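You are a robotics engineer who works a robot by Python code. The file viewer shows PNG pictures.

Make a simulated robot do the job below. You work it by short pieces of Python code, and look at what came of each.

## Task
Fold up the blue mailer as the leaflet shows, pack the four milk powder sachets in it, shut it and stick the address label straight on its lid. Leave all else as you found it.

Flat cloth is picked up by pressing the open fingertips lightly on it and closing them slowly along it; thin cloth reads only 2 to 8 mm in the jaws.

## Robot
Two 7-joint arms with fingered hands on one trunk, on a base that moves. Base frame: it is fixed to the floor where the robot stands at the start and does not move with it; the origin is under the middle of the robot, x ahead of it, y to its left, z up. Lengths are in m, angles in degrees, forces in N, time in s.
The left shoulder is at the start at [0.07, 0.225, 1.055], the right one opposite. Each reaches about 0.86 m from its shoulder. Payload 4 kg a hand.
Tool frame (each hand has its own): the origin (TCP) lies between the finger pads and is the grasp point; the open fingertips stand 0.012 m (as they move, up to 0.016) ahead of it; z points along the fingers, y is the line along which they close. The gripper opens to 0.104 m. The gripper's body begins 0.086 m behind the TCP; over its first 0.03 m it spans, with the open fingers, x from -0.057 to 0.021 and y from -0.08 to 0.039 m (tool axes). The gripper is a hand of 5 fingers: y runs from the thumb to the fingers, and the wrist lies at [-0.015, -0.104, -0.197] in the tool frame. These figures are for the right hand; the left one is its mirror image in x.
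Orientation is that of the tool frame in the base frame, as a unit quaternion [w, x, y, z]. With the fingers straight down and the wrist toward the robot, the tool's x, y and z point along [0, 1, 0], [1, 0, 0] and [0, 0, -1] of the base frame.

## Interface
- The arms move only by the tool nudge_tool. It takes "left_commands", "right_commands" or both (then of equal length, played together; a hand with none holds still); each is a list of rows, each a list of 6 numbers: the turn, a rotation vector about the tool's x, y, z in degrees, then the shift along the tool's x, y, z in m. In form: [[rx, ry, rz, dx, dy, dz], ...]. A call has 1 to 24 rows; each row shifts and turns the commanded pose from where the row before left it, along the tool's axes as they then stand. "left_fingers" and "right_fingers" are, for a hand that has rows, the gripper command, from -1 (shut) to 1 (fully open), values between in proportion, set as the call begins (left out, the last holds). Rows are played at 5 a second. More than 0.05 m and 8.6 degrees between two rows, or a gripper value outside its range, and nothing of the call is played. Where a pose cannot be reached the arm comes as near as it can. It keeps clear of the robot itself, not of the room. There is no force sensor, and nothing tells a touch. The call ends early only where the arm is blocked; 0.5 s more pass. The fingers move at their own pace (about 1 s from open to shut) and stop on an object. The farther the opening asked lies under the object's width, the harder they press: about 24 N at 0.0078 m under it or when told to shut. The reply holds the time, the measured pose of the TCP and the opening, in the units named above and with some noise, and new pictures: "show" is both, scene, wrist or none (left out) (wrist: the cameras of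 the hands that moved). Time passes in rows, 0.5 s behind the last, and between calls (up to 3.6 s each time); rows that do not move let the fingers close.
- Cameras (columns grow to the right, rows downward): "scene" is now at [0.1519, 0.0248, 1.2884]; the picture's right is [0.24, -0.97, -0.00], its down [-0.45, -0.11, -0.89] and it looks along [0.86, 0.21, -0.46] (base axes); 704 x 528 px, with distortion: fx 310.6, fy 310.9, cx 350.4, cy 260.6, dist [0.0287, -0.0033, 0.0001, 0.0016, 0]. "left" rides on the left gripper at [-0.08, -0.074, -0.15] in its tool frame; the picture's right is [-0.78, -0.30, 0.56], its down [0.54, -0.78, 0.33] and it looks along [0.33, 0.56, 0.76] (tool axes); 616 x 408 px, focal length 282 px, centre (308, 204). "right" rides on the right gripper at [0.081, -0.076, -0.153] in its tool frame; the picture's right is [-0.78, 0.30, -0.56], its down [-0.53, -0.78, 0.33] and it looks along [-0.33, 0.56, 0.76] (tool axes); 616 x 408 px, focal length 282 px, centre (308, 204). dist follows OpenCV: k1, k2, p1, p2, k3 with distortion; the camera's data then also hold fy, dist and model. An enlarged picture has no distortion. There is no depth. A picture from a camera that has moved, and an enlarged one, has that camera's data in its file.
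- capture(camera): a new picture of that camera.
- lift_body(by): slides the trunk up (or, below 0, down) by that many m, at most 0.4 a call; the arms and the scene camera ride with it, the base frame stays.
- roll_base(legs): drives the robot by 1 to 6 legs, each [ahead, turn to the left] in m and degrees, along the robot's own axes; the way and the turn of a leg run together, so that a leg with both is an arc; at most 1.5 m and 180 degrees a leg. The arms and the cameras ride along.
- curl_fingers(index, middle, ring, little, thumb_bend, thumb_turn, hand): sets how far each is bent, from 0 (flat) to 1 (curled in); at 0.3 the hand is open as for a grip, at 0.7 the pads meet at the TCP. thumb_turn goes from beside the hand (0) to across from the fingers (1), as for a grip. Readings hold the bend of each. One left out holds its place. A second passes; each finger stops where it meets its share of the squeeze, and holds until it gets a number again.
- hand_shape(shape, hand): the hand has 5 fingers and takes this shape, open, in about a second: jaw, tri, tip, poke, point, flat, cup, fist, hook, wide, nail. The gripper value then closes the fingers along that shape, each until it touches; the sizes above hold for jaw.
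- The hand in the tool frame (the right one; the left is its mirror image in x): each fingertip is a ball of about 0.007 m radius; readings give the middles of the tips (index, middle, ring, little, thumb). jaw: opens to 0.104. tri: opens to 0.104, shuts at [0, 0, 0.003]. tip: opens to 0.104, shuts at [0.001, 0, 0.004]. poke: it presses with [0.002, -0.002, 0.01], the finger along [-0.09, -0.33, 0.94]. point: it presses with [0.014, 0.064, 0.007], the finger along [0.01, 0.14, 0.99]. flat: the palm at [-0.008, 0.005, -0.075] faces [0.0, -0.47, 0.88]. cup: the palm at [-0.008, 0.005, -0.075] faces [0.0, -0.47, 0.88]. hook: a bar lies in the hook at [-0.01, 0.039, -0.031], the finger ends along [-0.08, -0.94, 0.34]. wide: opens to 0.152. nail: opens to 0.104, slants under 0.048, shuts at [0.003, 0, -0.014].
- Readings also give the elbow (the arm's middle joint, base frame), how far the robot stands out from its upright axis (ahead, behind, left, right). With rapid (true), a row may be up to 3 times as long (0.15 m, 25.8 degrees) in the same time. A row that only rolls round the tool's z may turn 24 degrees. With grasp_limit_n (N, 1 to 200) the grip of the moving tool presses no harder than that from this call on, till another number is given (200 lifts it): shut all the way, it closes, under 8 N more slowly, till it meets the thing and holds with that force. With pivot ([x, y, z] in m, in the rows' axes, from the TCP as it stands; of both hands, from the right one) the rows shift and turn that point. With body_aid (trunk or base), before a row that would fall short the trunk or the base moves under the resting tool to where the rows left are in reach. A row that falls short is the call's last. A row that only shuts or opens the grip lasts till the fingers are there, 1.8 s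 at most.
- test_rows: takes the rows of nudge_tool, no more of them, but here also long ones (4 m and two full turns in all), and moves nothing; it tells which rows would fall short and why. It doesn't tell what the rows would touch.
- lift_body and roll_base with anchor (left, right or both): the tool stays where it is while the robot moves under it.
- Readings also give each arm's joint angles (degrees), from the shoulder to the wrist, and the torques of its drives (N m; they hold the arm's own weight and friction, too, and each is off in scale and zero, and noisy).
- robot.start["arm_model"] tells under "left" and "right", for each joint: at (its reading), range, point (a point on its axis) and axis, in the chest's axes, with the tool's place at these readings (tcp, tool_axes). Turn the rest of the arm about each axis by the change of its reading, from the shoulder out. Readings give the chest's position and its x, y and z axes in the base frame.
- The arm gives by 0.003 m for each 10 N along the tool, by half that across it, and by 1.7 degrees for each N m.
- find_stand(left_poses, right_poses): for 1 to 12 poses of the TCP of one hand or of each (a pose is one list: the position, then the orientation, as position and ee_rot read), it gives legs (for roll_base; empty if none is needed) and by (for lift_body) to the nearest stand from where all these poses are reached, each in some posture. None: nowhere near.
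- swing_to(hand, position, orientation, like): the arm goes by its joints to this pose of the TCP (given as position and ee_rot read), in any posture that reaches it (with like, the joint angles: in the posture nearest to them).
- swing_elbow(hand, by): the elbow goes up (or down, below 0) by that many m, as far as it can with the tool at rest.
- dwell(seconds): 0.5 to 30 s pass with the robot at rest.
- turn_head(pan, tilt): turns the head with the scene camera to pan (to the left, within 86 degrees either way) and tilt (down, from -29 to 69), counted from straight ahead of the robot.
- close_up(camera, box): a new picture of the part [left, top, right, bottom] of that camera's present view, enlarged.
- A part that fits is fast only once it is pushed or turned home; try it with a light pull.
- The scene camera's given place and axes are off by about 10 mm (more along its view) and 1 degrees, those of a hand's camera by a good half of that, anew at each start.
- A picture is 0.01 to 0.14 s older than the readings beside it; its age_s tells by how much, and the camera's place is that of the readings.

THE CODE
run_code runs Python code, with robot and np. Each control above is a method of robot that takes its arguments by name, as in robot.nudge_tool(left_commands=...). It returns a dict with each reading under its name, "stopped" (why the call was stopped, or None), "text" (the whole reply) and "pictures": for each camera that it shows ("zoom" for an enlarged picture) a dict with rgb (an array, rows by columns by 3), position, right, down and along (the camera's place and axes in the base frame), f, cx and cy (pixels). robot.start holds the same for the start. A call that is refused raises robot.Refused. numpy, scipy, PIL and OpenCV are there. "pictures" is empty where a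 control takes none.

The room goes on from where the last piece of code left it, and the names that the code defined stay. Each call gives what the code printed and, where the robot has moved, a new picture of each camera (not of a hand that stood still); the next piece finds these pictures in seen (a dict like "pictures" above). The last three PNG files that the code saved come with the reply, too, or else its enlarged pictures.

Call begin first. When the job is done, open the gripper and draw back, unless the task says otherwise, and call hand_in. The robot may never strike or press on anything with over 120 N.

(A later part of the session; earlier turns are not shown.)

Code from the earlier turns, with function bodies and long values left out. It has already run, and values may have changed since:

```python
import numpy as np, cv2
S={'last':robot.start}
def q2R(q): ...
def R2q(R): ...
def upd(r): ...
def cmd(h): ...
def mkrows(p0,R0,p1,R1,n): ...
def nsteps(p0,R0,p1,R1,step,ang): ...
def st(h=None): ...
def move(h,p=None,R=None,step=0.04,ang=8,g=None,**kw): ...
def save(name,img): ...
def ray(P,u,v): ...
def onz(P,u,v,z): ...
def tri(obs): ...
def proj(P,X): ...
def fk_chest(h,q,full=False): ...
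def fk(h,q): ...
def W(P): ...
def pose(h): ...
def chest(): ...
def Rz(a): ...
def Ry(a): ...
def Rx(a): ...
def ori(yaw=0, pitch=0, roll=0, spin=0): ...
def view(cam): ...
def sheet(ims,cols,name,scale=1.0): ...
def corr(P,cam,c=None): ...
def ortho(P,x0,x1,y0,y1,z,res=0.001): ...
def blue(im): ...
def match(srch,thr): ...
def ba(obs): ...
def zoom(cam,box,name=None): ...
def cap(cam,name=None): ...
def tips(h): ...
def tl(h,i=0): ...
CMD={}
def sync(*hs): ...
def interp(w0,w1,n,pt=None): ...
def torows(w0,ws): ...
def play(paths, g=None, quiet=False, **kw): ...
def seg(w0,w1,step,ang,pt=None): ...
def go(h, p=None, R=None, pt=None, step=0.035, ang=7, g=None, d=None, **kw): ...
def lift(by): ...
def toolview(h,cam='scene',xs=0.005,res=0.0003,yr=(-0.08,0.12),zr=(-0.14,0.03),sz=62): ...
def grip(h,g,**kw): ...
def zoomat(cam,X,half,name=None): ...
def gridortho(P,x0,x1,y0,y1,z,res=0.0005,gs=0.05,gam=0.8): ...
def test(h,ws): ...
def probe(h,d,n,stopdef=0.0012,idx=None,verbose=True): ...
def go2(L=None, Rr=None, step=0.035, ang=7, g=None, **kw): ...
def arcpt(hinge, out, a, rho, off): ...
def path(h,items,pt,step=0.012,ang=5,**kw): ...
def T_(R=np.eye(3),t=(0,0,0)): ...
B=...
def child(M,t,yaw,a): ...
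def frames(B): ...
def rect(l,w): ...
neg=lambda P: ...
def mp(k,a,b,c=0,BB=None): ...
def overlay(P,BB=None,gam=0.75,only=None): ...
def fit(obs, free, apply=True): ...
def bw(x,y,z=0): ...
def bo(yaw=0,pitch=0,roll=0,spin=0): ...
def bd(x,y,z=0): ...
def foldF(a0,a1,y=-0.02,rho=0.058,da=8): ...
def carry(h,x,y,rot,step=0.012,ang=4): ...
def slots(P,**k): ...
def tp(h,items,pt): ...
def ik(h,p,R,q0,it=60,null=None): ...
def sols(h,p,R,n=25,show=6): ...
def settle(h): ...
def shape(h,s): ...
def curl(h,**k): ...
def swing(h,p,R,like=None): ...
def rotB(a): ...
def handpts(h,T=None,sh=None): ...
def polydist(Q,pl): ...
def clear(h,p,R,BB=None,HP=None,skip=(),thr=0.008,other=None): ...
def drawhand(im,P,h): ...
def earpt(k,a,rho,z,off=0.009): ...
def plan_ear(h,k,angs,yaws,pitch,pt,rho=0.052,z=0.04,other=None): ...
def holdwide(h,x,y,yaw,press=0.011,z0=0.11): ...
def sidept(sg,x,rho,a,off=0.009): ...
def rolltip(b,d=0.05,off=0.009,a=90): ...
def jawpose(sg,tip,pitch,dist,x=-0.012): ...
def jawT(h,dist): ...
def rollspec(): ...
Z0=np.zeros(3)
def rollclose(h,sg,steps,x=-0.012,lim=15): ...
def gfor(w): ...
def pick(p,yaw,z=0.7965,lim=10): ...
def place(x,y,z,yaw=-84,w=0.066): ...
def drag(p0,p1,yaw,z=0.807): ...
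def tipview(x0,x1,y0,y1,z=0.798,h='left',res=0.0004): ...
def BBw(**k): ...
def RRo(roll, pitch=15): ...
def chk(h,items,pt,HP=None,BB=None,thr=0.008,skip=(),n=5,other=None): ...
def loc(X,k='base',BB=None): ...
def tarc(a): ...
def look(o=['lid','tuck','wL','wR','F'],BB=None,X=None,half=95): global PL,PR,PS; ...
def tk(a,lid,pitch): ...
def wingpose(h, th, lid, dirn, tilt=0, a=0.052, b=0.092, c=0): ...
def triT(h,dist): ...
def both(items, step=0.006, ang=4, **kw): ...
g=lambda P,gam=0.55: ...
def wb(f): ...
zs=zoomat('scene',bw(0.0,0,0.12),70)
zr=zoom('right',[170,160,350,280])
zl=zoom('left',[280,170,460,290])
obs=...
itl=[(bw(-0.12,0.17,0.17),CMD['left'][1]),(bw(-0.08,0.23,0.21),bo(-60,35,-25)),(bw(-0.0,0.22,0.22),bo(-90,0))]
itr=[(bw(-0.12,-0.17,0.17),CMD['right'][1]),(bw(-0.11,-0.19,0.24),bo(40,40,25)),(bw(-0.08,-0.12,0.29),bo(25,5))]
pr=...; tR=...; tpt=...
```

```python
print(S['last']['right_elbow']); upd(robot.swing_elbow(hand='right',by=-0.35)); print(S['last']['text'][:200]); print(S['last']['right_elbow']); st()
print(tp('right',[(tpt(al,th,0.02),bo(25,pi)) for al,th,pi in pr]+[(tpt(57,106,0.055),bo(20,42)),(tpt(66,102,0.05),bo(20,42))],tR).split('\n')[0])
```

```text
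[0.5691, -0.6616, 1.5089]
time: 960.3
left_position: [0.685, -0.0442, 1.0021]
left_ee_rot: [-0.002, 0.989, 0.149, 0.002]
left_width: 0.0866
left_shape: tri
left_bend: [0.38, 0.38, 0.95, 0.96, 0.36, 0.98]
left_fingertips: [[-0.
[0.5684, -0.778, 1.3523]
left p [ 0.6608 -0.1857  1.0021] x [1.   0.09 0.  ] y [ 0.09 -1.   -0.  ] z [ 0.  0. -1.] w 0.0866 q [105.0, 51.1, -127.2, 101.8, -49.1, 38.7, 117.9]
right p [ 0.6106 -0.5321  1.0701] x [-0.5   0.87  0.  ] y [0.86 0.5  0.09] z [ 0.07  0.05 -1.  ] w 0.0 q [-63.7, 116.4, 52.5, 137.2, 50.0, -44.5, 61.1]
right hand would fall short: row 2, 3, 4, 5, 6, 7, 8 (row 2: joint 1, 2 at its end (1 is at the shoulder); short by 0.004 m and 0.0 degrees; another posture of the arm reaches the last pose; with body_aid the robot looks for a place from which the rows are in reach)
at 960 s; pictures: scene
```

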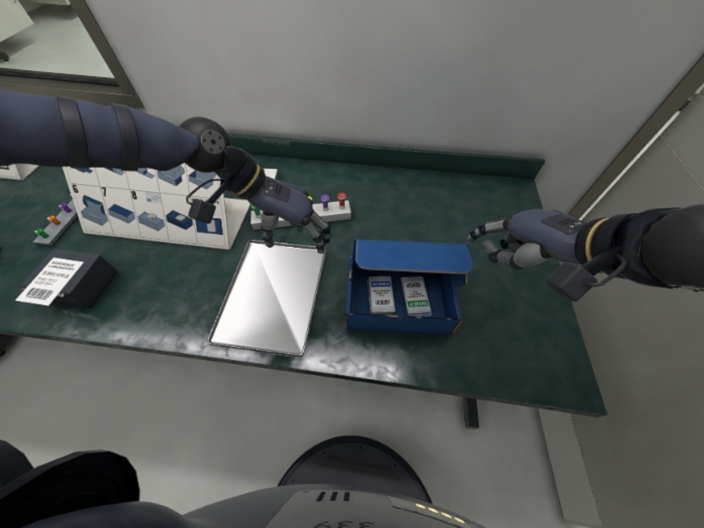

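```python
pT=np.array([0.62,-0.68,1.12]); RT_=bo(25,20)
print(test('right',[(pT,CMD['right'][1])]).split('\n')[0])
print(sols('right',pT,RT_))
```

```text
every row is in reach
  margin 14 [ 12.  26.  31. 130.  64. -98. -18.] elbow [ 0.32 -0.74  1.01]
  margin 14 [ -4.  48.  26. 130.  74. -73.  -8.] elbow [ 0.25 -0.84  1.08]
  margin 14 [-45.  76.  47. 130.  83. -40.  -0.] elbow [ 0.21 -0.91  1.24]
  margin 14 [-32.  72.  37. 130.  82. -45.  -1.] elbow [ 0.21 -0.91  1.21]
  margin 13 [ 42. 103. -52. 131.  89. -20.   2.] elbow [ 0.22 -0.91  1.34]
  margin 13 [-21.  66.  30. 131.  80. -53.  -3.] elbow [ 0.22 -0.89  1.17]
[(np.float64(13.508921611480787), array([ 11.5155,  26.0875,  30.7933, 130.4911,  64.1089, -98.4026, -17.7686]), array([ 0.3196, -0.7436,  1.0083])), (np.float64(13.50435533728782), array([ -3.6391,  48.4821,  26.3664, 130.4956,  74.0797, -73.3212,  -8.2642]), array([ 0.2488, -0.8422,  1.0781])), (np.float64(13.503603449280575), array([-45.2973,  76.039 ,  46.8231, 130.4964,  83.3255, -39.8201,  -0.4162]), array([ 0.2074, -0.913 ,  1.2352])), (np.float64(13.500641812778383), array([-32.3104,  72.0781,  37.1692, 130.4994,  81.8789, -45.3961,  -1.4359]), array([ 0.2097, -0.9069,  1.2064])), (np.float64(13.498344968251786), array([ 41.8321, 102.6464, -52.2342, 130.5017,  88.8966, -19.578 ,   2.3831]), array([ 0.2156, -0.9146,  1.3414])), (np.float64(13.49732514944776), array([-20.6134,  65.7411,  30.3071, 130.5027,  79.8378, -53.3119,  -3.1063]), array([ 0.216 , -0.8942,  1.1666])), (np.float64(13.494796635297945), array([ -9.4416,  55.6085,  26.6881, 130.5052,  76.5502, -65.1896,  -5.9869]), array([ 0.2326, -0.8666,  1.1115])), (np.float64(13.493605050331865), array([   3.5755,  119.9377,  -27.6078,  130.5064, -105.5379,   -3.2084, -154.4547]), array([ 0.2523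, -0.8798,  1.4484])), (np.float64(13.488165111870387), array([-52.363 ,  77.4233,  52.5604, 130.5118,  83.8171, -37.5888,   0.0676]), array([ 0.2071, -0.9147,  1.247 ])), (np.float64(13.485869491284973), array([ 94.0012,  99.7694, -98.1055, 130.5141,  85.7568, -30.2866,   1.2182]), array([ 0.2082, -0.9177,  1.2855])), (np.float64(4.376784974029164), array([  19.2266,   14.9398,   35.2189,  130.4884,   56.7984, -110.6232,  -24.9003]), array([ 0.364 , -0.6856,  0.998 ])), (np.float64(2.5594307600416712), array([-63.4406,  78.888 ,  61.9574, 130.513 ,  84.5374, -34.7524,   0.5536]), array([ 0.2072, -0.9164,  1.2619])), (np.float64(1.7981421207799428), array([  -0.5257,   44.1204,   26.7641,  130.5176, -107.5322,   78.2705,  170.2019]), array([ 0.2601, -0.8255,  1.0601])), (np.float64(1.7065732801889908), array([ 151.5113,  109.6607, -145.2934,  130.5208,   81.3215,  -47.6363,   -1.8931]), array([ 0.2111, -0.9038,  1.1949])), (np.float64(0.3300372345515825), array([ -16.8877,  146.67  ,  -28.6777,  130.4933,  -84.5589,  -34.8149, -162.871 ]), array([ 0.3398, -0.7786,  1.5447])), (np.float64(0.23214651796854469), array([   6.1911,  117.5823,  -28.4747,  130.5067, -163.7679,   -0.935 ,  -97.3057]), array([ 0.2462, -0.8861,  1.4364])), (np.float64(0.17777232383654962), array([  22.1586,   11.031 ,   37.1565,  130.4918,   53.5769, -114.8222,  -28.0645]), array([ 0.3806, -0.6644,  0.999 ])), (np.float64(0.0), array([  9.8214, 114.7296, -29.9838, 130.4879, -74.397 ,   3.3435, 172.    ]), array([ 0.2394, -0.8931,  1.421 ]))]
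at 960 s; pictures: scene
```

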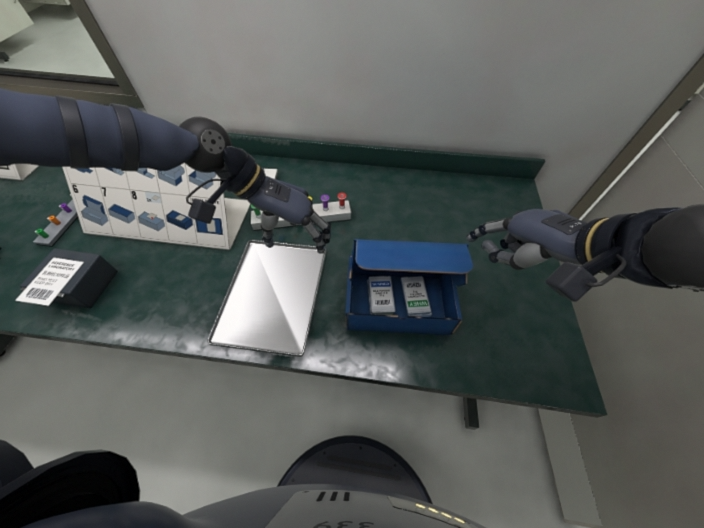

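```python
go('right',pT,CMD['right'][1]); st()
q0=np.array(S['last']['right_joint angles'] if 'right_joint angles' in S['last'] else [v for k,v in S['last'].items() if k.startswith('right_joint') and 'torq' not in k][0]); q1=np.array([4,40,22,130,70,-82,-12.])
ok=True
for s in np.linspace(0,1,7):
    p,R,J=fk('right',q0+(q1-q0)*s); print(p.round(2),J[3].round(2)); ok&=(p[1]<-0.56 or p[2]>1.1) and J[3][1]>-0.94
if ok: swing('right',pT,RT_,like=q1)
st()
print(tp('right',[(tpt(26,57,0.02,0.04),bo(25,5))]+[(tpt(al,th,0.02),bo(25,pi)) for al,th,pi in pr]+[(tpt(57,106,0.055),bo(20,42)),(tpt(66,102,0.05),bo(20,42))],tR).split('\n')[0])
```

```text
left p [ 0.6608 -0.186   1.0022] x [1.   0.09 0.  ] y [ 0.09 -1.   -0.  ] z [ 0.  0. -1.] w 0.0866 q [105.2, 51.1, -127.2, 101.9, -49.1, 38.9, 118.0]
right p [ 0.6176 -0.6816  1.1202] x [-0.5   0.86 -0.  ] y [0.86 0.5  0.09] z [ 0.08  0.04 -1.  ] w 0.0 q [-33.2, 87.7, 37.7, 127.1, 86.3, -52.8, 7.3]
[ 0.62 -0.68  1.12] [ 0.26 -0.92  1.28]
[ 0.61 -0.7   1.12] [ 0.24 -0.92  1.24]
[ 0.61 -0.71  1.12] [ 0.23 -0.91  1.2 ]
[ 0.61 -0.71  1.11] [ 0.23 -0.89  1.15]
[ 0.61 -0.7   1.11] [ 0.24 -0.87  1.11]
[ 0.62 -0.68  1.1 ] [ 0.26 -0.84  1.07]
[ 0.63 -0.66  1.11] [ 0.28 -0.81  1.04]
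left p [ 0.661  -0.1855  1.002 ] x [1.   0.09 0.  ] y [ 0.09 -1.   -0.  ] z [ 0.  0. -1.] w 0.0866 q [105.2, 51.1, -127.2, 101.9, -49.1, 38.9, 118.0]
right p [ 0.6194 -0.6803  1.1209] x [-0.5   0.87  0.  ] y [0.82 0.47 0.34] z [ 0.29  0.17 -0.94] w 0.0 q [-21.8, 66.5, 31.2, 130.7, 80.1, -52.7, -2.4]
every row is in reach
at 963 s; pictures: scene, right
```

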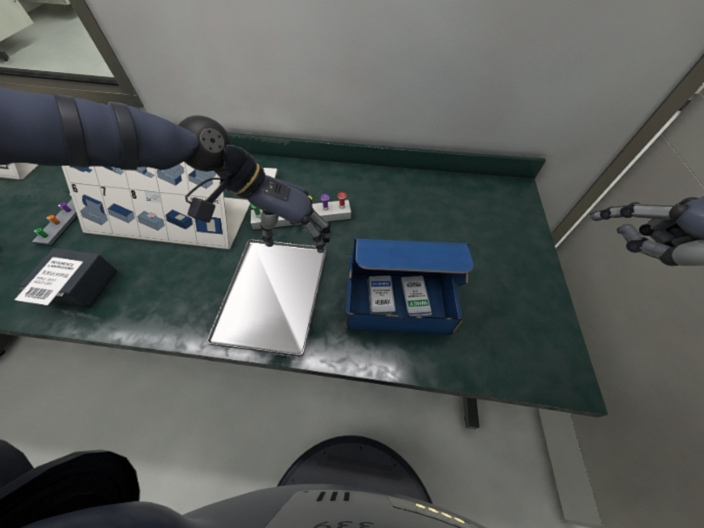

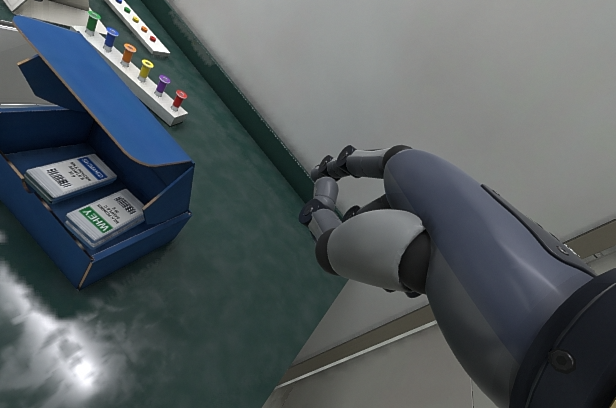

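```python
it=[(tpt(26,57,0.02,0.05,-0.1),bo(25,8)),(tpt(26,57,0.02,0.03),bo(25,5))]
if chk('right',it,tR):
    path('right',it,tR,step=0.03,ang=7)
    path('right',[(tpt(al,th,0.02),bo(25,pi)) for al,th,pi in pr[:4]],tR,step=0.006,quiet=True)
    print((pose('right')[0]-CMD['right'][0]).round(4)); B.update(lid=46,tuck=63,wL=88,wR=88)
    look(X=bw(0,0,0.12),half=90)
```

```text
right every row is in reach []
[-0.001   0.0003 -0.001 ]
at 970 s; pictures: scene, right, a.png, b.png, c.png
```

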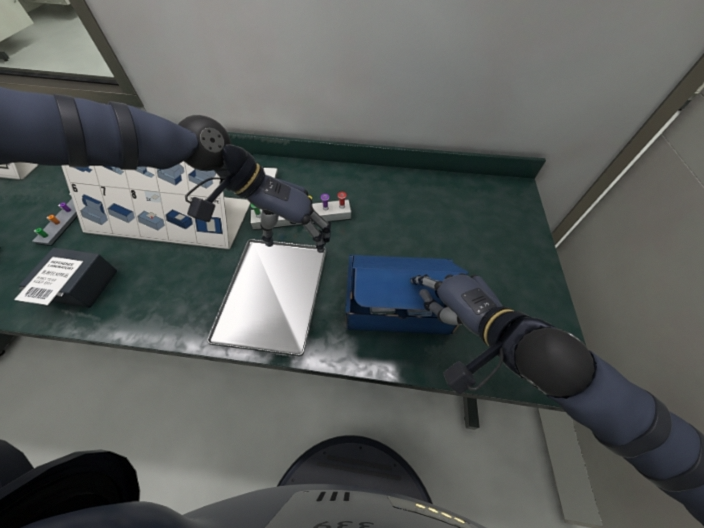

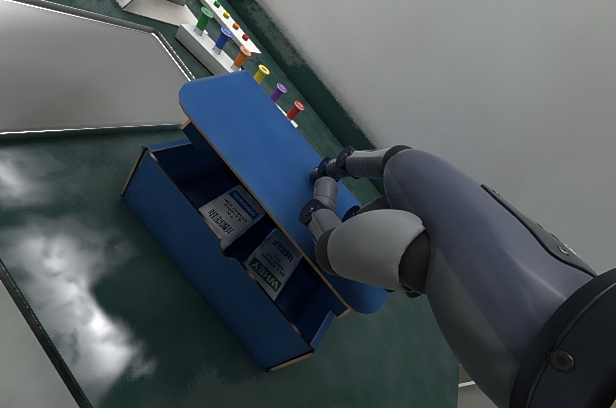

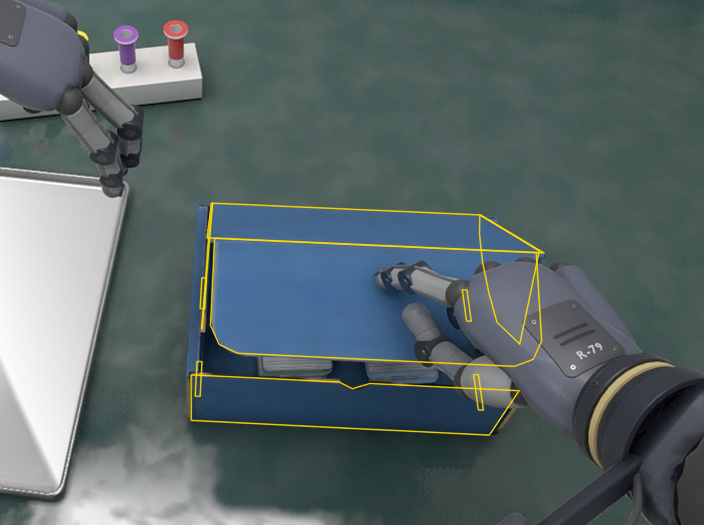

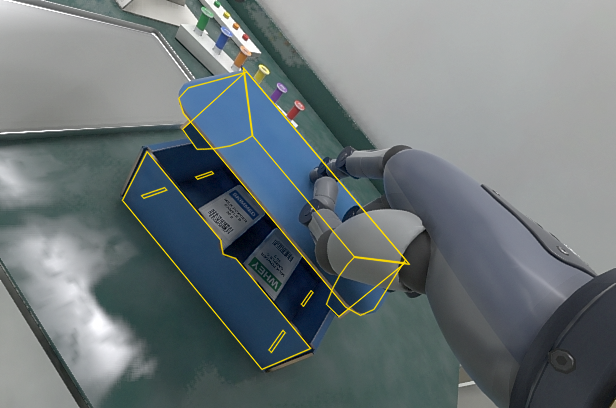

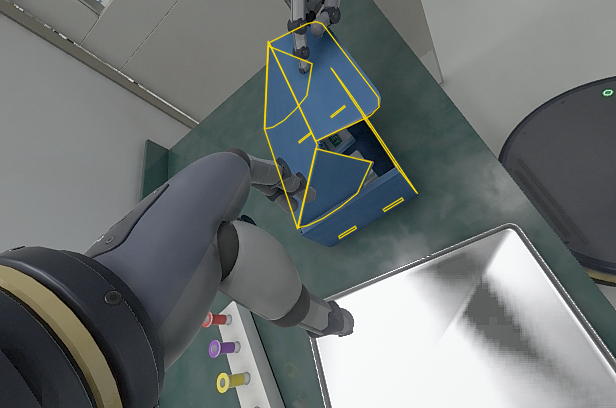

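```python
path('right',[(tpt(53,64,0.02),bo(25,22)),(tpt(57,64,0.02),bo(25,26))],tR,step=0.006,quiet=True); B.update(lid=56,tuck=63,wL=89,wR=89)
T=np.array(S['last']['left_fingertips']); tA=(T[0]+T[4])/2; print(tA)
RA=Rz(B['rot'])@Ry(10)@ori(-85,0)
print((RA@(T[0]-T[4]))@Rz(B['rot']))
def apt(al,s=0.052,off=0.009): return mp('lid',s,0.005,-off,BBw(lid=al))
it=[(bw(0.03,0.12,0.22),RA),(apt(56,off=0.04),RA),(apt(56,off=0.014),RA)]
HR=handpts('right'); HL=handpts('left')
if chk('left',it,tA,skip=['i3','t3'],other=(CMD['right'],HR),thr=0.005):
    path('left',it[:2],tA,step=0.03); path('left',it[2:],tA,step=0.008)
print(tp('left',[(apt(70),RA),(apt(90),RA)],tA).split('\n')[0]); st()
look(X=bw(0,0,0.12),half=90)
```

```text
[-0.0043 -0.0008  0.0037]
[-0.0007 -0.0991 -0.0012]
left every row is in reach []
every row is in reach
left p [ 0.7285 -0.3962  0.9072] x [ 0.97  0.17 -0.17] y [ 0.17 -0.98 -0.02] z [-0.17 -0.01 -0.99] w 0.0866 q [84.9, 11.1, -119.9, 62.6, -38.8, 39.1, 126.0]
right p [ 0.5725 -0.4577  0.9179] x [-0.51  0.86 -0.  ] y [0.77 0.46 0.44] z [ 0.38  0.22 -0.9 ] w 0.0 q [-6.2, 43.7, -40.0, 131.2, -7.1, -38.6, 38.8]
at 976 s; pictures: scene, right, left, a.png, b.png, c.png
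```

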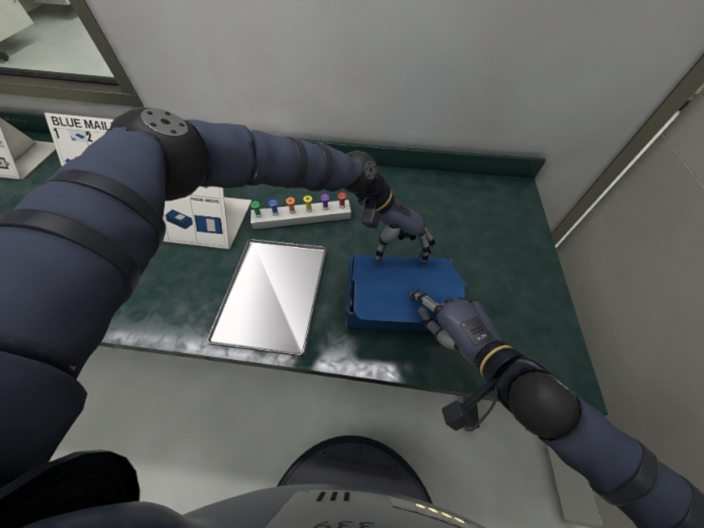

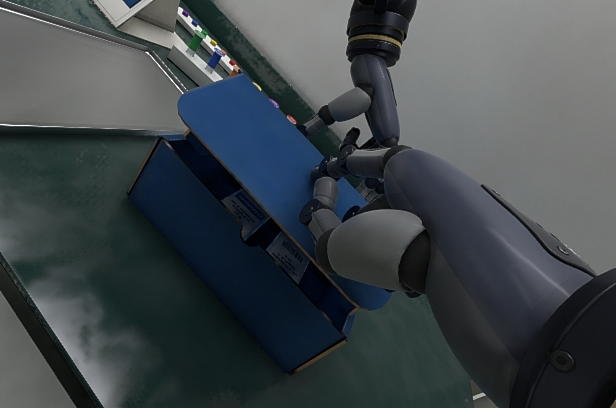

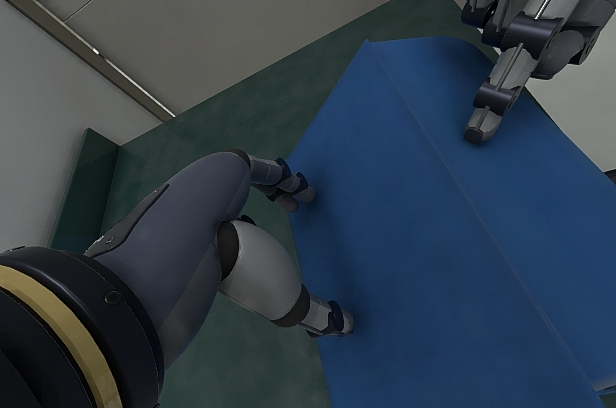

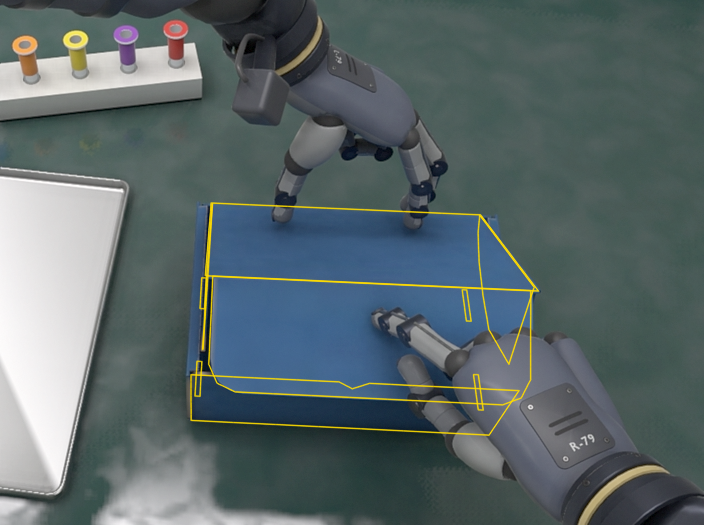

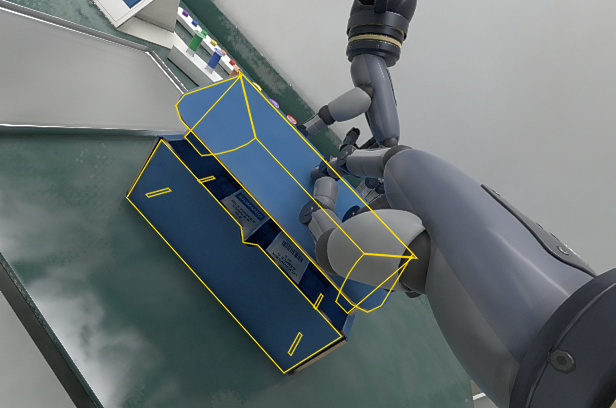

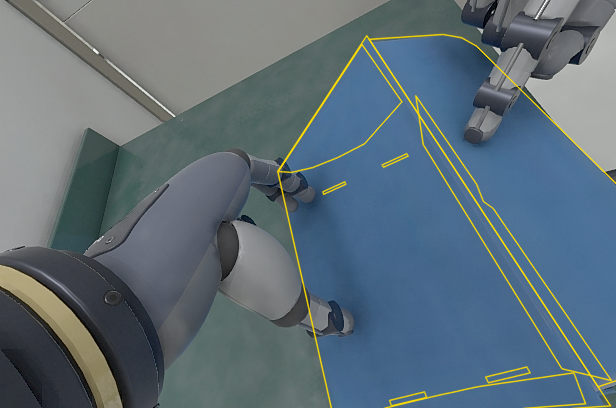

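```python
go('left',apt(56,off=0.010),pt=tA,step=0.004)
def bp(al,th,rho=0.052,off=0.0085,pi=None): return (tpt(al,th,rho,off),bo(20,np.interp(al+th,[110,160],[26,45]) if pi is None else pi))
for al,th in [(54,57),(55,75),(55,90),(56,106),(62,104),(67,101)]:
    p,R=bp(al,th); print(al,th,clear('right',p-R@tR,R,BB=BBw(lid=al,tuck=th),HP=HR,skip=[('tuck','i3')],thr=0.008,other=(CMD['left'],HL)))
go('right',tpt(54,57,0.022,0.022),pt=tR,step=0.005)
path('right',[bp(54,57,off=0.02)],tR,step=0.012)
PL=cap('left'); save('d.png',overlay(PL,only=['lid','tuck','F']))
path('right',[bp(55,th) for th in (57,65,73,81,90)],tR,step=0.005,quiet=True)
for h in('left','right'): print((pose(h)[0]-CMD[h][0]).round(4))
B.update(lid=56,tuck=87); look(X=bw(0,0,0.12),half=90)
```

```text
54 57 []
55 75 []
55 90 []
56 106 []
62 104 []
67 101 ['F-i3 6']
[-0.0017  0.001  -0.0003]
[-0.0022 -0.0004 -0.0004]
at 982 s; pictures: scene, right, left, a.png, b.png, c.png
```

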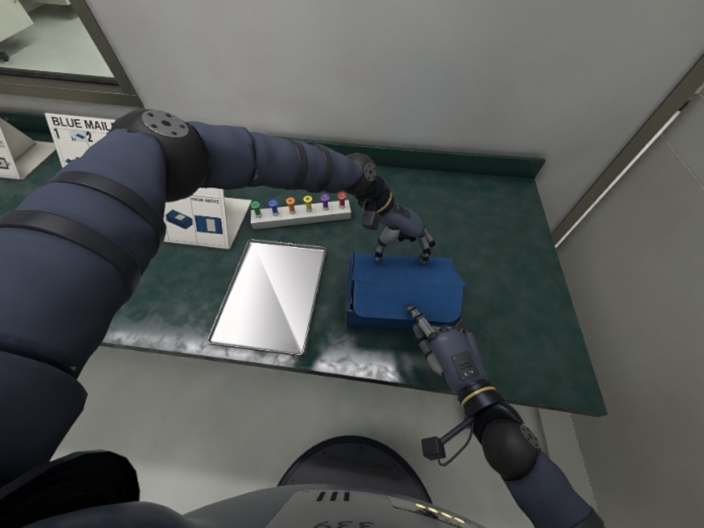

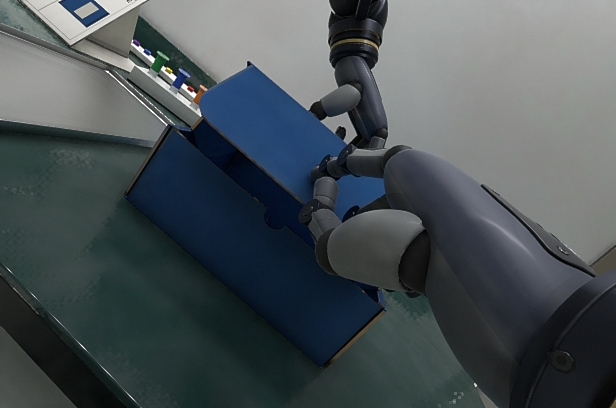

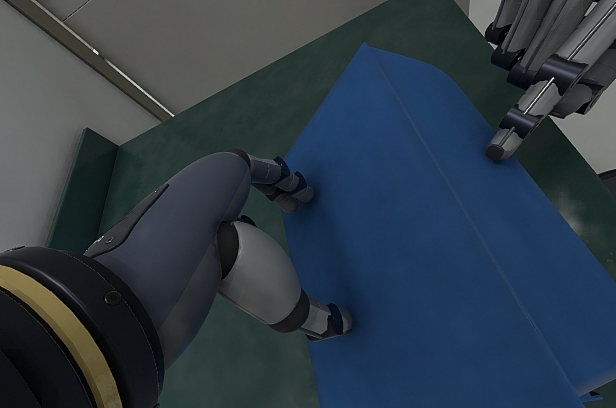

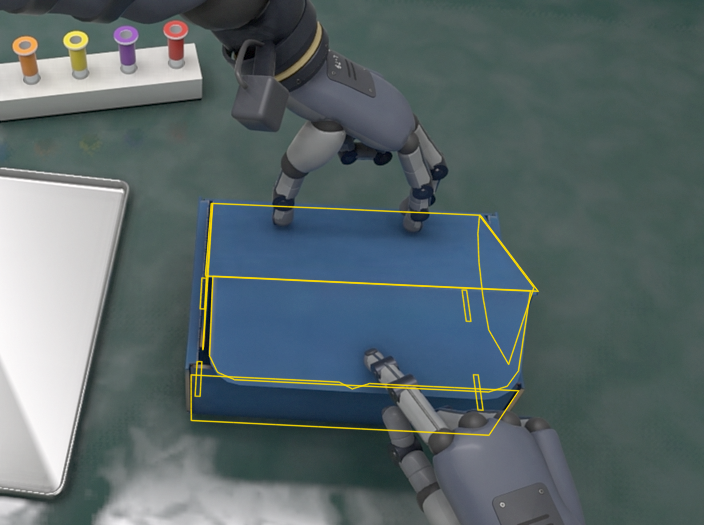

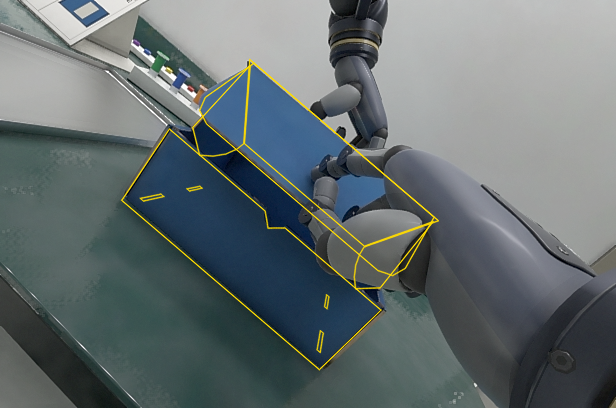

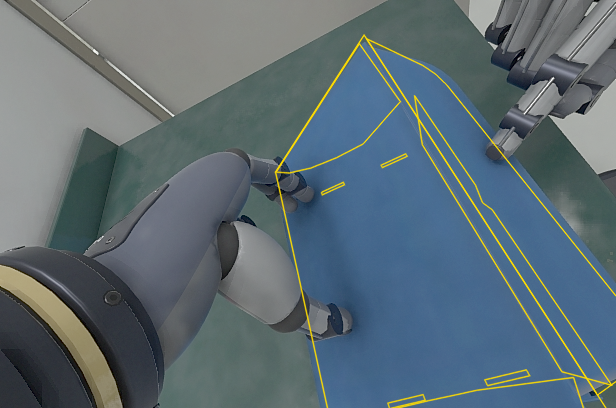

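```python
zr=zoom('right',[110,50,440,380]); zs=zoomat('scene',bw(-0.01,0,0.1),55)
save('a.png',g(zs,0.6)); save('b.png',g(zr,0.5)); print(zr['rgb'].shape)
```

```text
(408, 616, 3)
at 982 s; pictures: a.png, b.png
```

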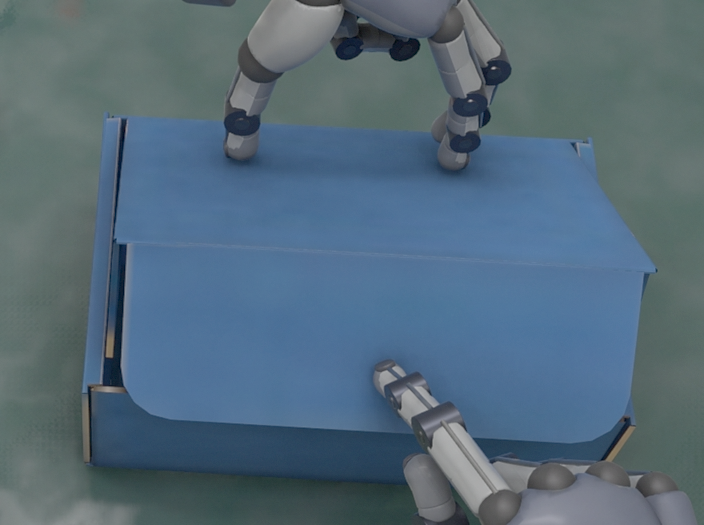

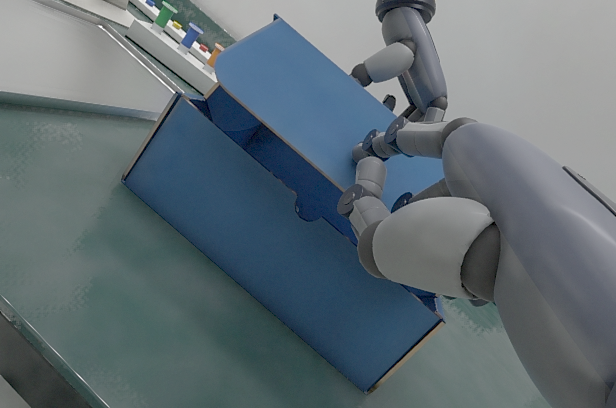

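```python
obs=[(zs,'lid',0.151,0.11,115,241),(zs,'lid',0.151,-0.11,656,270),(zs,'lid',0,0.11,126,119),(zs,'lid',0,-0.11,571,143),(zs,'F',0.081,-0.118,92,388),(zs,'F',0,-0.118,92,465),(zs,'tuck',0.075,0.087,165,417),(zs,'tuck',0.075,-0.087,575,441),
(zr,'lid',0.151,0.11,276,16),(zr,'tuck',0.075,0.087,221,85),(zr,'F',0.081,-0.118,178,94),(zr,'F',0,-0.118,125,180),(zr,'F',0,0.118,365,392),(zr,'F',0.081,0.118,438,321)]
fit(obs,['x','y','rot','lid','tuck','F'])
print('tip',loc(mp('tuck',0.075,0)),'F top',loc(mp('F',0.081,0)),'finger',loc(tips('right')[0],'tuck'),'A',loc(tips('left')[0],'lid'),loc(tips('left')[4],'lid'))
```

```text
{'x': 0.6852, 'y': -0.4062, 'rot': 4.1345, 'lid': 57.3554, 'tuck': 79.1275, 'F': 90.3894} res mm [-0.2 -1.3 -0.2  0.6  1.4 -2.5 -1.8 -1.6 -0.8  2.2 -0.7  0.7 -2.3 -0.8  1.4  0.7 -0.5  0.1  0.2  0.6  2.   2.7 -1.6  3.4 -2.6  1.  -0.  -0.4]
tip [-0.0994  0.      0.1119] F top [-0.0764 -0.      0.081 ] finger [ 0.0507 -0.0048 -0.0064] A [ 0.0547 -0.0429 -0.0082] [ 0.0569  0.0555 -0.0089]
at 982 s; pictures: none, as the robot has not moved
```

```python
path('right',[bp(57,th,rho=0.0505,off=o) for th,o in ((85,0.0045),(91,0.004),(98,0.0035))],tR,step=0.004,quiet=True)
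for h in('left','right'): print((pose(h)[0]-CMD[h][0]).round(4))
B.update(tuck=95)
zr=zoom('right',[110,50,440,380]); zs=zoomat('scene',bw(-0.01,0,0.1),55)
save('a.png',g(zs,0.6)); save('b.png',g(zr,0.5))
```

```text
[-0.0013  0.0013 -0.0003]
[-0.0018 -0.0003  0.0004]
at 984 s; pictures: scene, right, left, a.png, b.png
```

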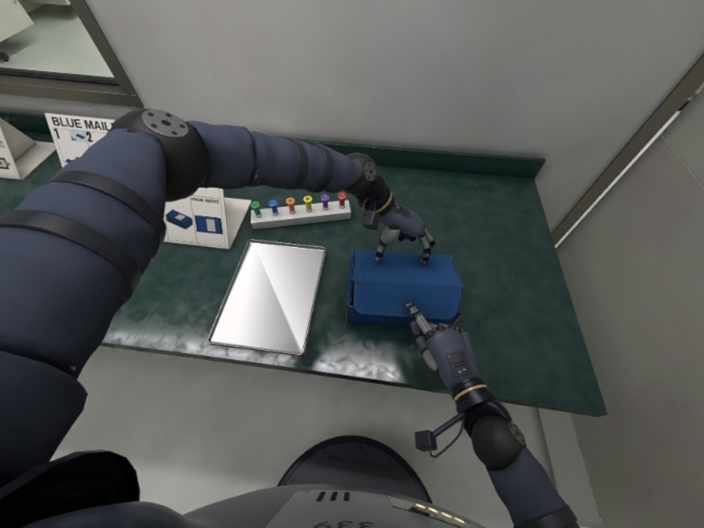

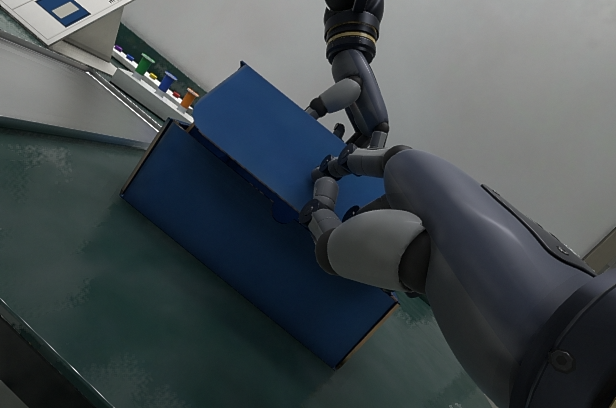

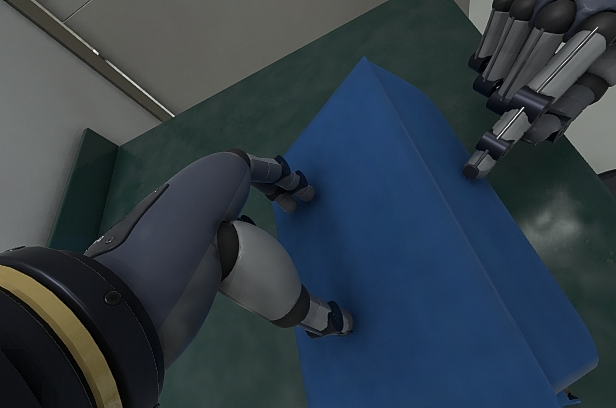

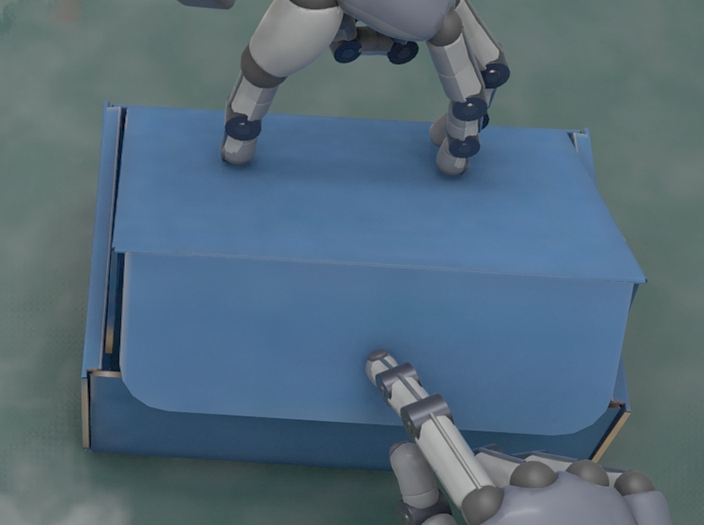

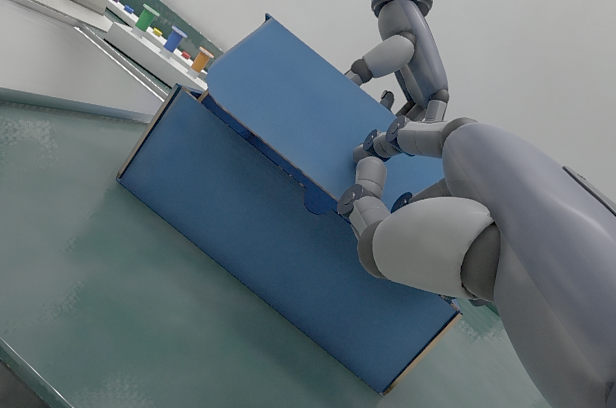

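```python
obs=[(zs,'lid',0.151,0.11,113,250),(zs,'lid',0.151,-0.11,645,281),(zs,'lid',0,0.11,126,107),(zs,'lid',0,-0.11,567,131),(zs,'F',0.081,-0.118,91,372),(zs,'F',0,-0.118,91,449),(zs,'tuck',0.075,0.087,165,410),(zs,'tuck',0.075,-0.087,560,434),
(zr,'lid',0.151,0.11,268,15),(zr,'tuck',0.075,0.087,213,101),(zr,'F',0.081,-0.118,181,86),(zr,'F',0,-0.118,120,181),(zr,'F',0,0.118,379,395),(zr,'F',0.081,0.118,457,314)]
fit(obs,['x','y','rot','lid','tuck','F'])
print('tip',loc(mp('tuck',0.075,0)),'F top',loc(mp('F',0.081,0)),'finger',loc(tips('right')[0],'tuck'),'A',loc(tips('left')[0],'lid'),loc(tips('left')[4],'lid'))
```

```text
{'x': 0.6948, 'y': -0.4061, 'rot': 4.0078, 'lid': 61.6525, 'tuck': 84.8398, 'F': 90.9967} res mm [-0.  -1.4  0.2 -0.2  1.3 -2.  -1.4 -0.9 -0.5  1.7 -0.5  1.6 -3.2 -0.9  0.7  0.5 -0.8  2.   0.3  0.1  0.3  4.2 -1.7  2.9 -1.   1.3 -1.6 -0.2]
tip [-0.0953 -0.      0.0939] F top [-0.0756  0.      0.081 ] finger [ 0.045  -0.0062 -0.0076] A [ 0.0622 -0.0398 -0.0072] [ 0.0642  0.0584 -0.0085]
at 984 s; pictures: none, as the robot has not moved
```

```python
path('right',[bp(61,75,rho=0.046,off=0.007),bp(60,62,rho=0.046,off=0.008),bp(58,55,rho=0.046,off=0.02)],tR,step=0.006,quiet=True)
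go('left',d=bd(0.008,0,0.012),step=0.005); go('left',d=bd(0.02,0,0.03),step=0.012)
upd(robot.lift_body(by=-0.08,anchor='both')); print(S['last']['text'][:150].split('\n')[0]); sync(); st()
zr=zoom('right',[60,0,440,400]); zs=zoomat('scene',bw(-0.01,0,0.1),65)
save('a.png',g(zs,0.6)); save('b.png',g(zr,0.5))
```

```text
time: 990.8
left p [ 0.7549 -0.3948  0.9457] x [ 0.97  0.17 -0.17] y [ 0.17 -0.98 -0.02] z [-0.17 -0.01 -0.99] w 0.0851 q [94.3, 11.9, -117.6, 62.7, -36.8, 47.5, 129.9]
right p [ 0.5521 -0.4546  0.9195] x [-0.42  0.91 -0.  ] y [0.81 0.37 0.46] z [ 0.42  0.19 -0.89] w 0.096 q [-8.6, 40.3, -39.2, 143.2, -12.9, -53.4, 40.4]
at 991 s; pictures: scene, right, left, a.png, b.png
```

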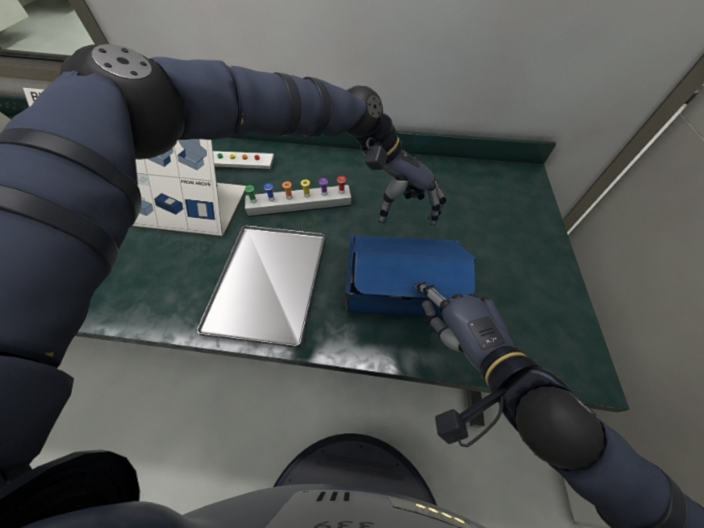

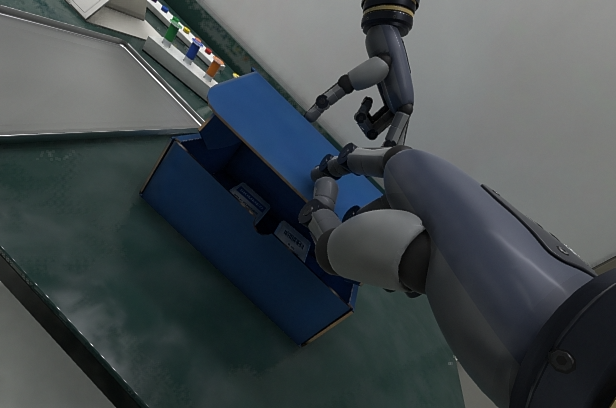

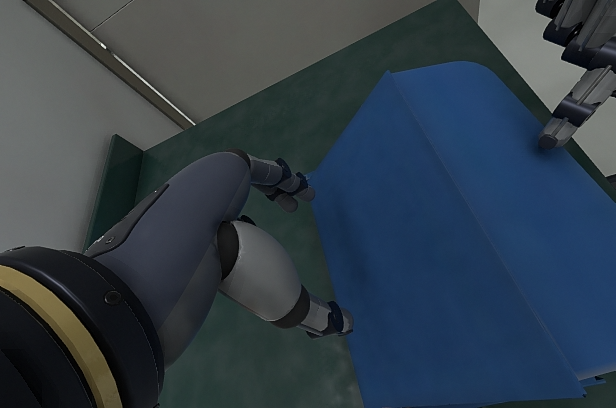

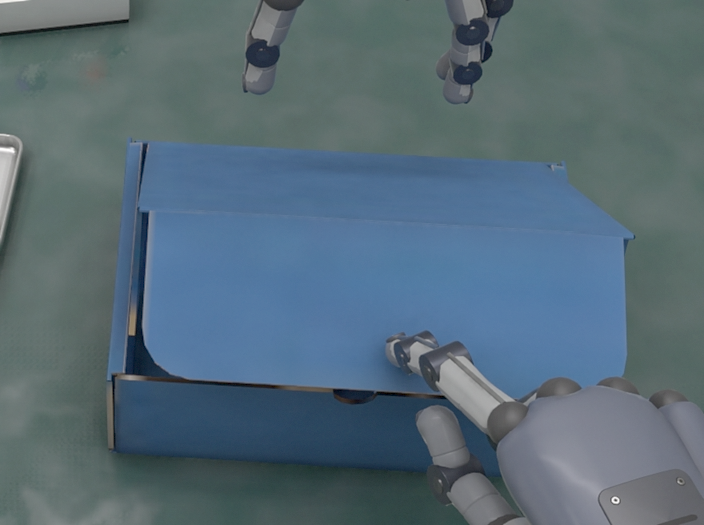

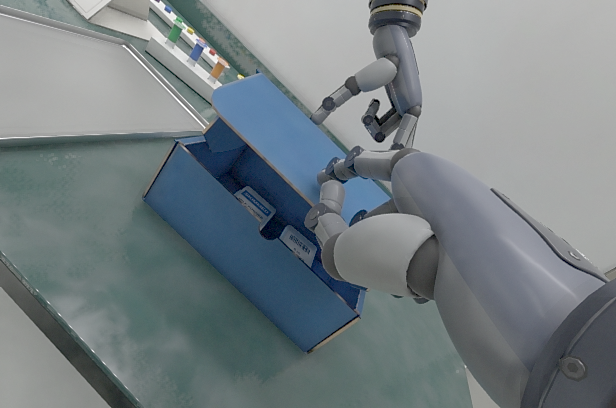

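```python
obs=[(zs,'lid',0.151,0.11,139,209),(zs,'lid',0.151,-0.11,634,236),(zs,'lid',0,0.11,148,143),(zs,'F',0.081,-0.118,115,376),(zs,'F',0,-0.118,116,450),(zs,'tuck',0.075,0.087,188,379),(zs,'F',0.081,-0.011,333,389),(zs,'F',0.081,0.011,377,392),
(zr,'lid',0.151,0.11,258,70),(zr,'tuck',0.075,0.087,220,117),(zr,'F',0.081,-0.118,177,142),(zr,'F',0,-0.118,145,197),(zr,'F',0,0.118,306,352),(zr,'F',0.081,0.118,357,317)]
fit(obs,['x','y','rot','lid','tuck'])
print('finger',loc(tips('right')[0],'tuck'))
RA=Rz(B['rot'])@Ry(4)@ori(-85,0)
itA=[(bw(0.102,0.003,0.13),RA),(bw(0.098,0.003,0.05),RA),(bw(0.087,0.003,0.05),RA)]
HL=handpts('left'); chk('left',itA,tA,skip=['i3','t3'],thr=0.006)
def bp(al,th,rho=0.05,off=0.0075,pi=None,yaw=28): return (tpt(al,th,rho,off),bo(yaw,np.interp(al+th,[110,160],[26,45]) if pi is None else pi))
print(tp('right',[bp(52,60),bp(53,80),bp(55,106),bp(64,104)],tR).split('\n')[0])
for al,th in [(52,60),(55,106),(64,104)]:
    p,R=bp(al,th); print(al,th,clear('right',p-R@tR,R,BB=BBw(lid=al,tuck=th),HP=HR,skip=[('tuck','i3')],thr=0.008))
```

```text
{'x': 0.6971, 'y': -0.4062, 'rot': 4.4121, 'lid': 52.8041, 'tuck': 61.2488} res mm [ 0.3 -1.2  0.1 -1.3  0.7 -3.   0.8  0.5  0.3  0.6 -2.5 -1.4  0.3  0.4  0.7  0.2 -0.9  2.  -2.8 -0.9  1.6  3.1 -1.9  5.2 -2.9  0.1 -0.9 -2.4]
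finger [ 0.0606 -0.0046 -0.0165]
left every row is in reach [(2, ['K-t2 6', 'lid-t2 6']), (2, ['K-t2 3', 'lid-t2 3']), (2, ['K-t2 1', 'lid-t2 1']), (2, ['K-t2 -1', 'lid-t2 -1']), (2, ['K-t2 -3', 'lid-t2 -3'])]
every row is in reach
52 60 []
55 106 []
64 104 []
at 991 s; pictures: scene
```

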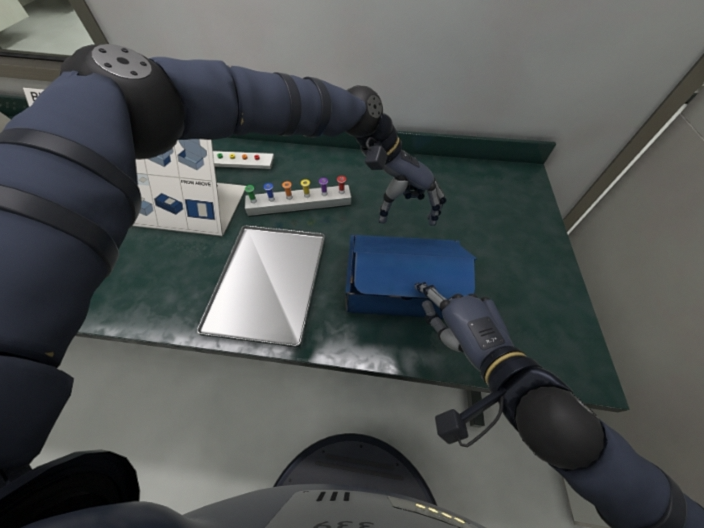

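```python
RA=Rz(B['rot'])@Ry(8)@ori(-85,0)
itA=[(bw(0.104,0.003,0.13),RA),(bw(0.098,0.003,0.067),RA),(bw(0.0855,0.003,0.067),RA)]
print(tp('left',itA,tA).split('\n')[0])
path('left',itA[:2],tA,step=0.02); path('left',itA[2:],tA,step=0.004)
def Apos(): return ((tips('left')[0]+tips('left')[4])/2)@Rz(B['rot'])[:,0]
upd(robot.dwell(seconds=0.5)); A0=Apos(); Bx0=np.array([B['x'],B['y']]); print(loc(tips('left')[0]),loc(tips('left')[4]))
def follow():
    d=Apos()-A0; B['x'],B['y']=Bx0+d*Rz(B['rot'])[:2,0]; return round(d*1000,1)
path('right',[bp(53,61,off=0.016)],tR,step=0.01)
for th in (64,73,82,91):
    path('right',[bp(53,th,off=0.006)],tR,step=0.004,quiet=True); print(th,follow(),(pose('right')[0]-CMD['right'][0]).round(4))
B.update(lid=53,tuck=88)
zr=zoom('right',[60,0,440,400]); zs=zoomat('scene',bw(-0.01,0,0.1),65)
save('a.png',overlay(zs,only=['lid','tuck','F'],gam=0.6)); save('b.png',overlay(zr,only=['lid','tuck','F'],gam=0.5))
```

```text
every row is in reach
[ 0.0853 -0.0469  0.0648] [0.0851 0.051  0.0659]
64 -0.2 [-0.0005  0.0004 -0.0007]
73 -0.3 [-0.0008  0.0013 -0.0008]
82 0.0 [-0.0018 -0.0003 -0.001 ]
91 0.1 [-0.0019 -0.0007 -0.0004]
at 1000 s; pictures: scene, right, left, a.png, b.png
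```

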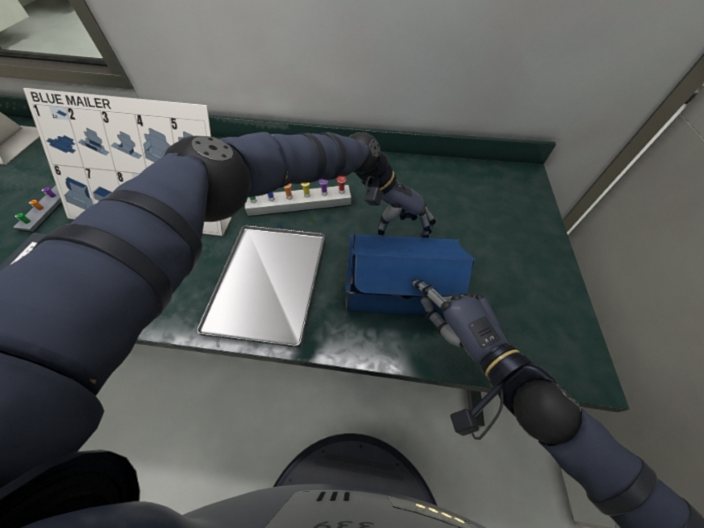

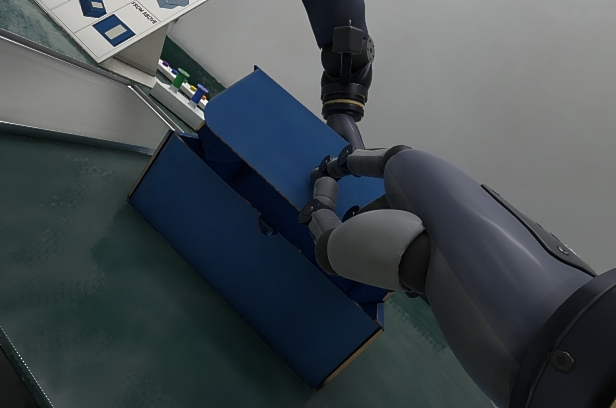

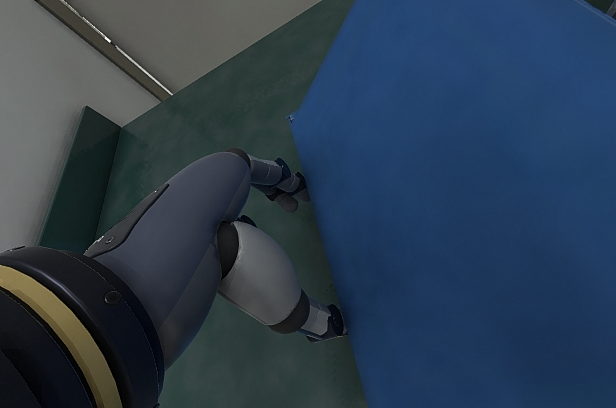

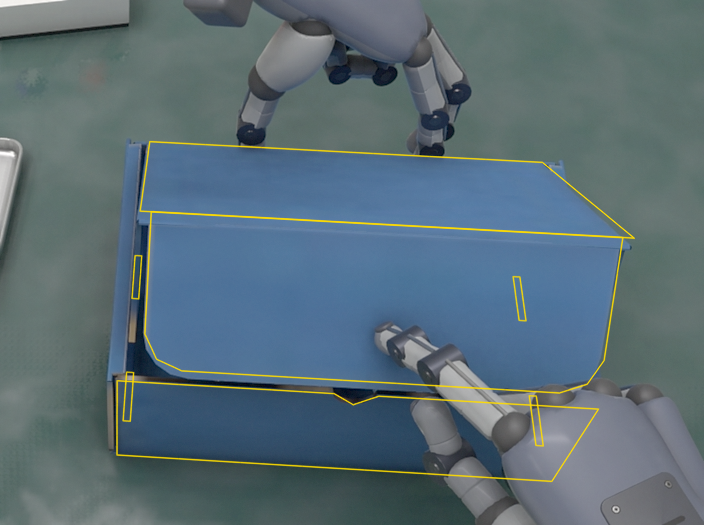

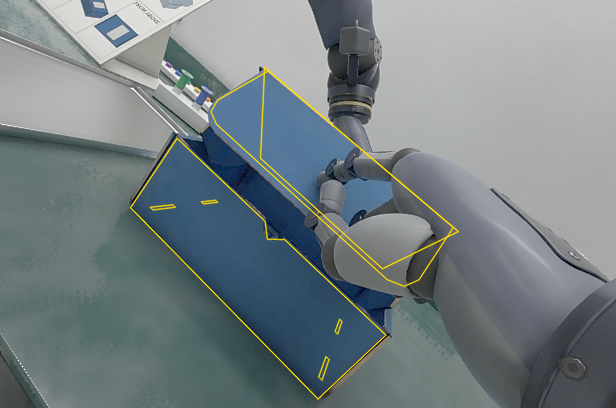

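```python
for th in (99,107):
    path('right',[bp(53.5,th,off=0.0055)],tR,step=0.004,quiet=True); print(th,follow(),(pose('right')[0]-CMD['right'][0]).round(4))
B.update(lid=55,tuck=102)
zr=zoom('right',[100,40,420,300]); zs=zoomat('scene',bw(-0.02,0,0.1),58)
save('a.png',g(zs,0.6)); save('b.png',g(zr,0.5))
```

```text
99 1.4 [-0.0005  0.0001 -0.0007]
107 1.5 [-0.0018  0.0003  0.0006]
at 1002 s; pictures: scene, right, a.png, b.png
```

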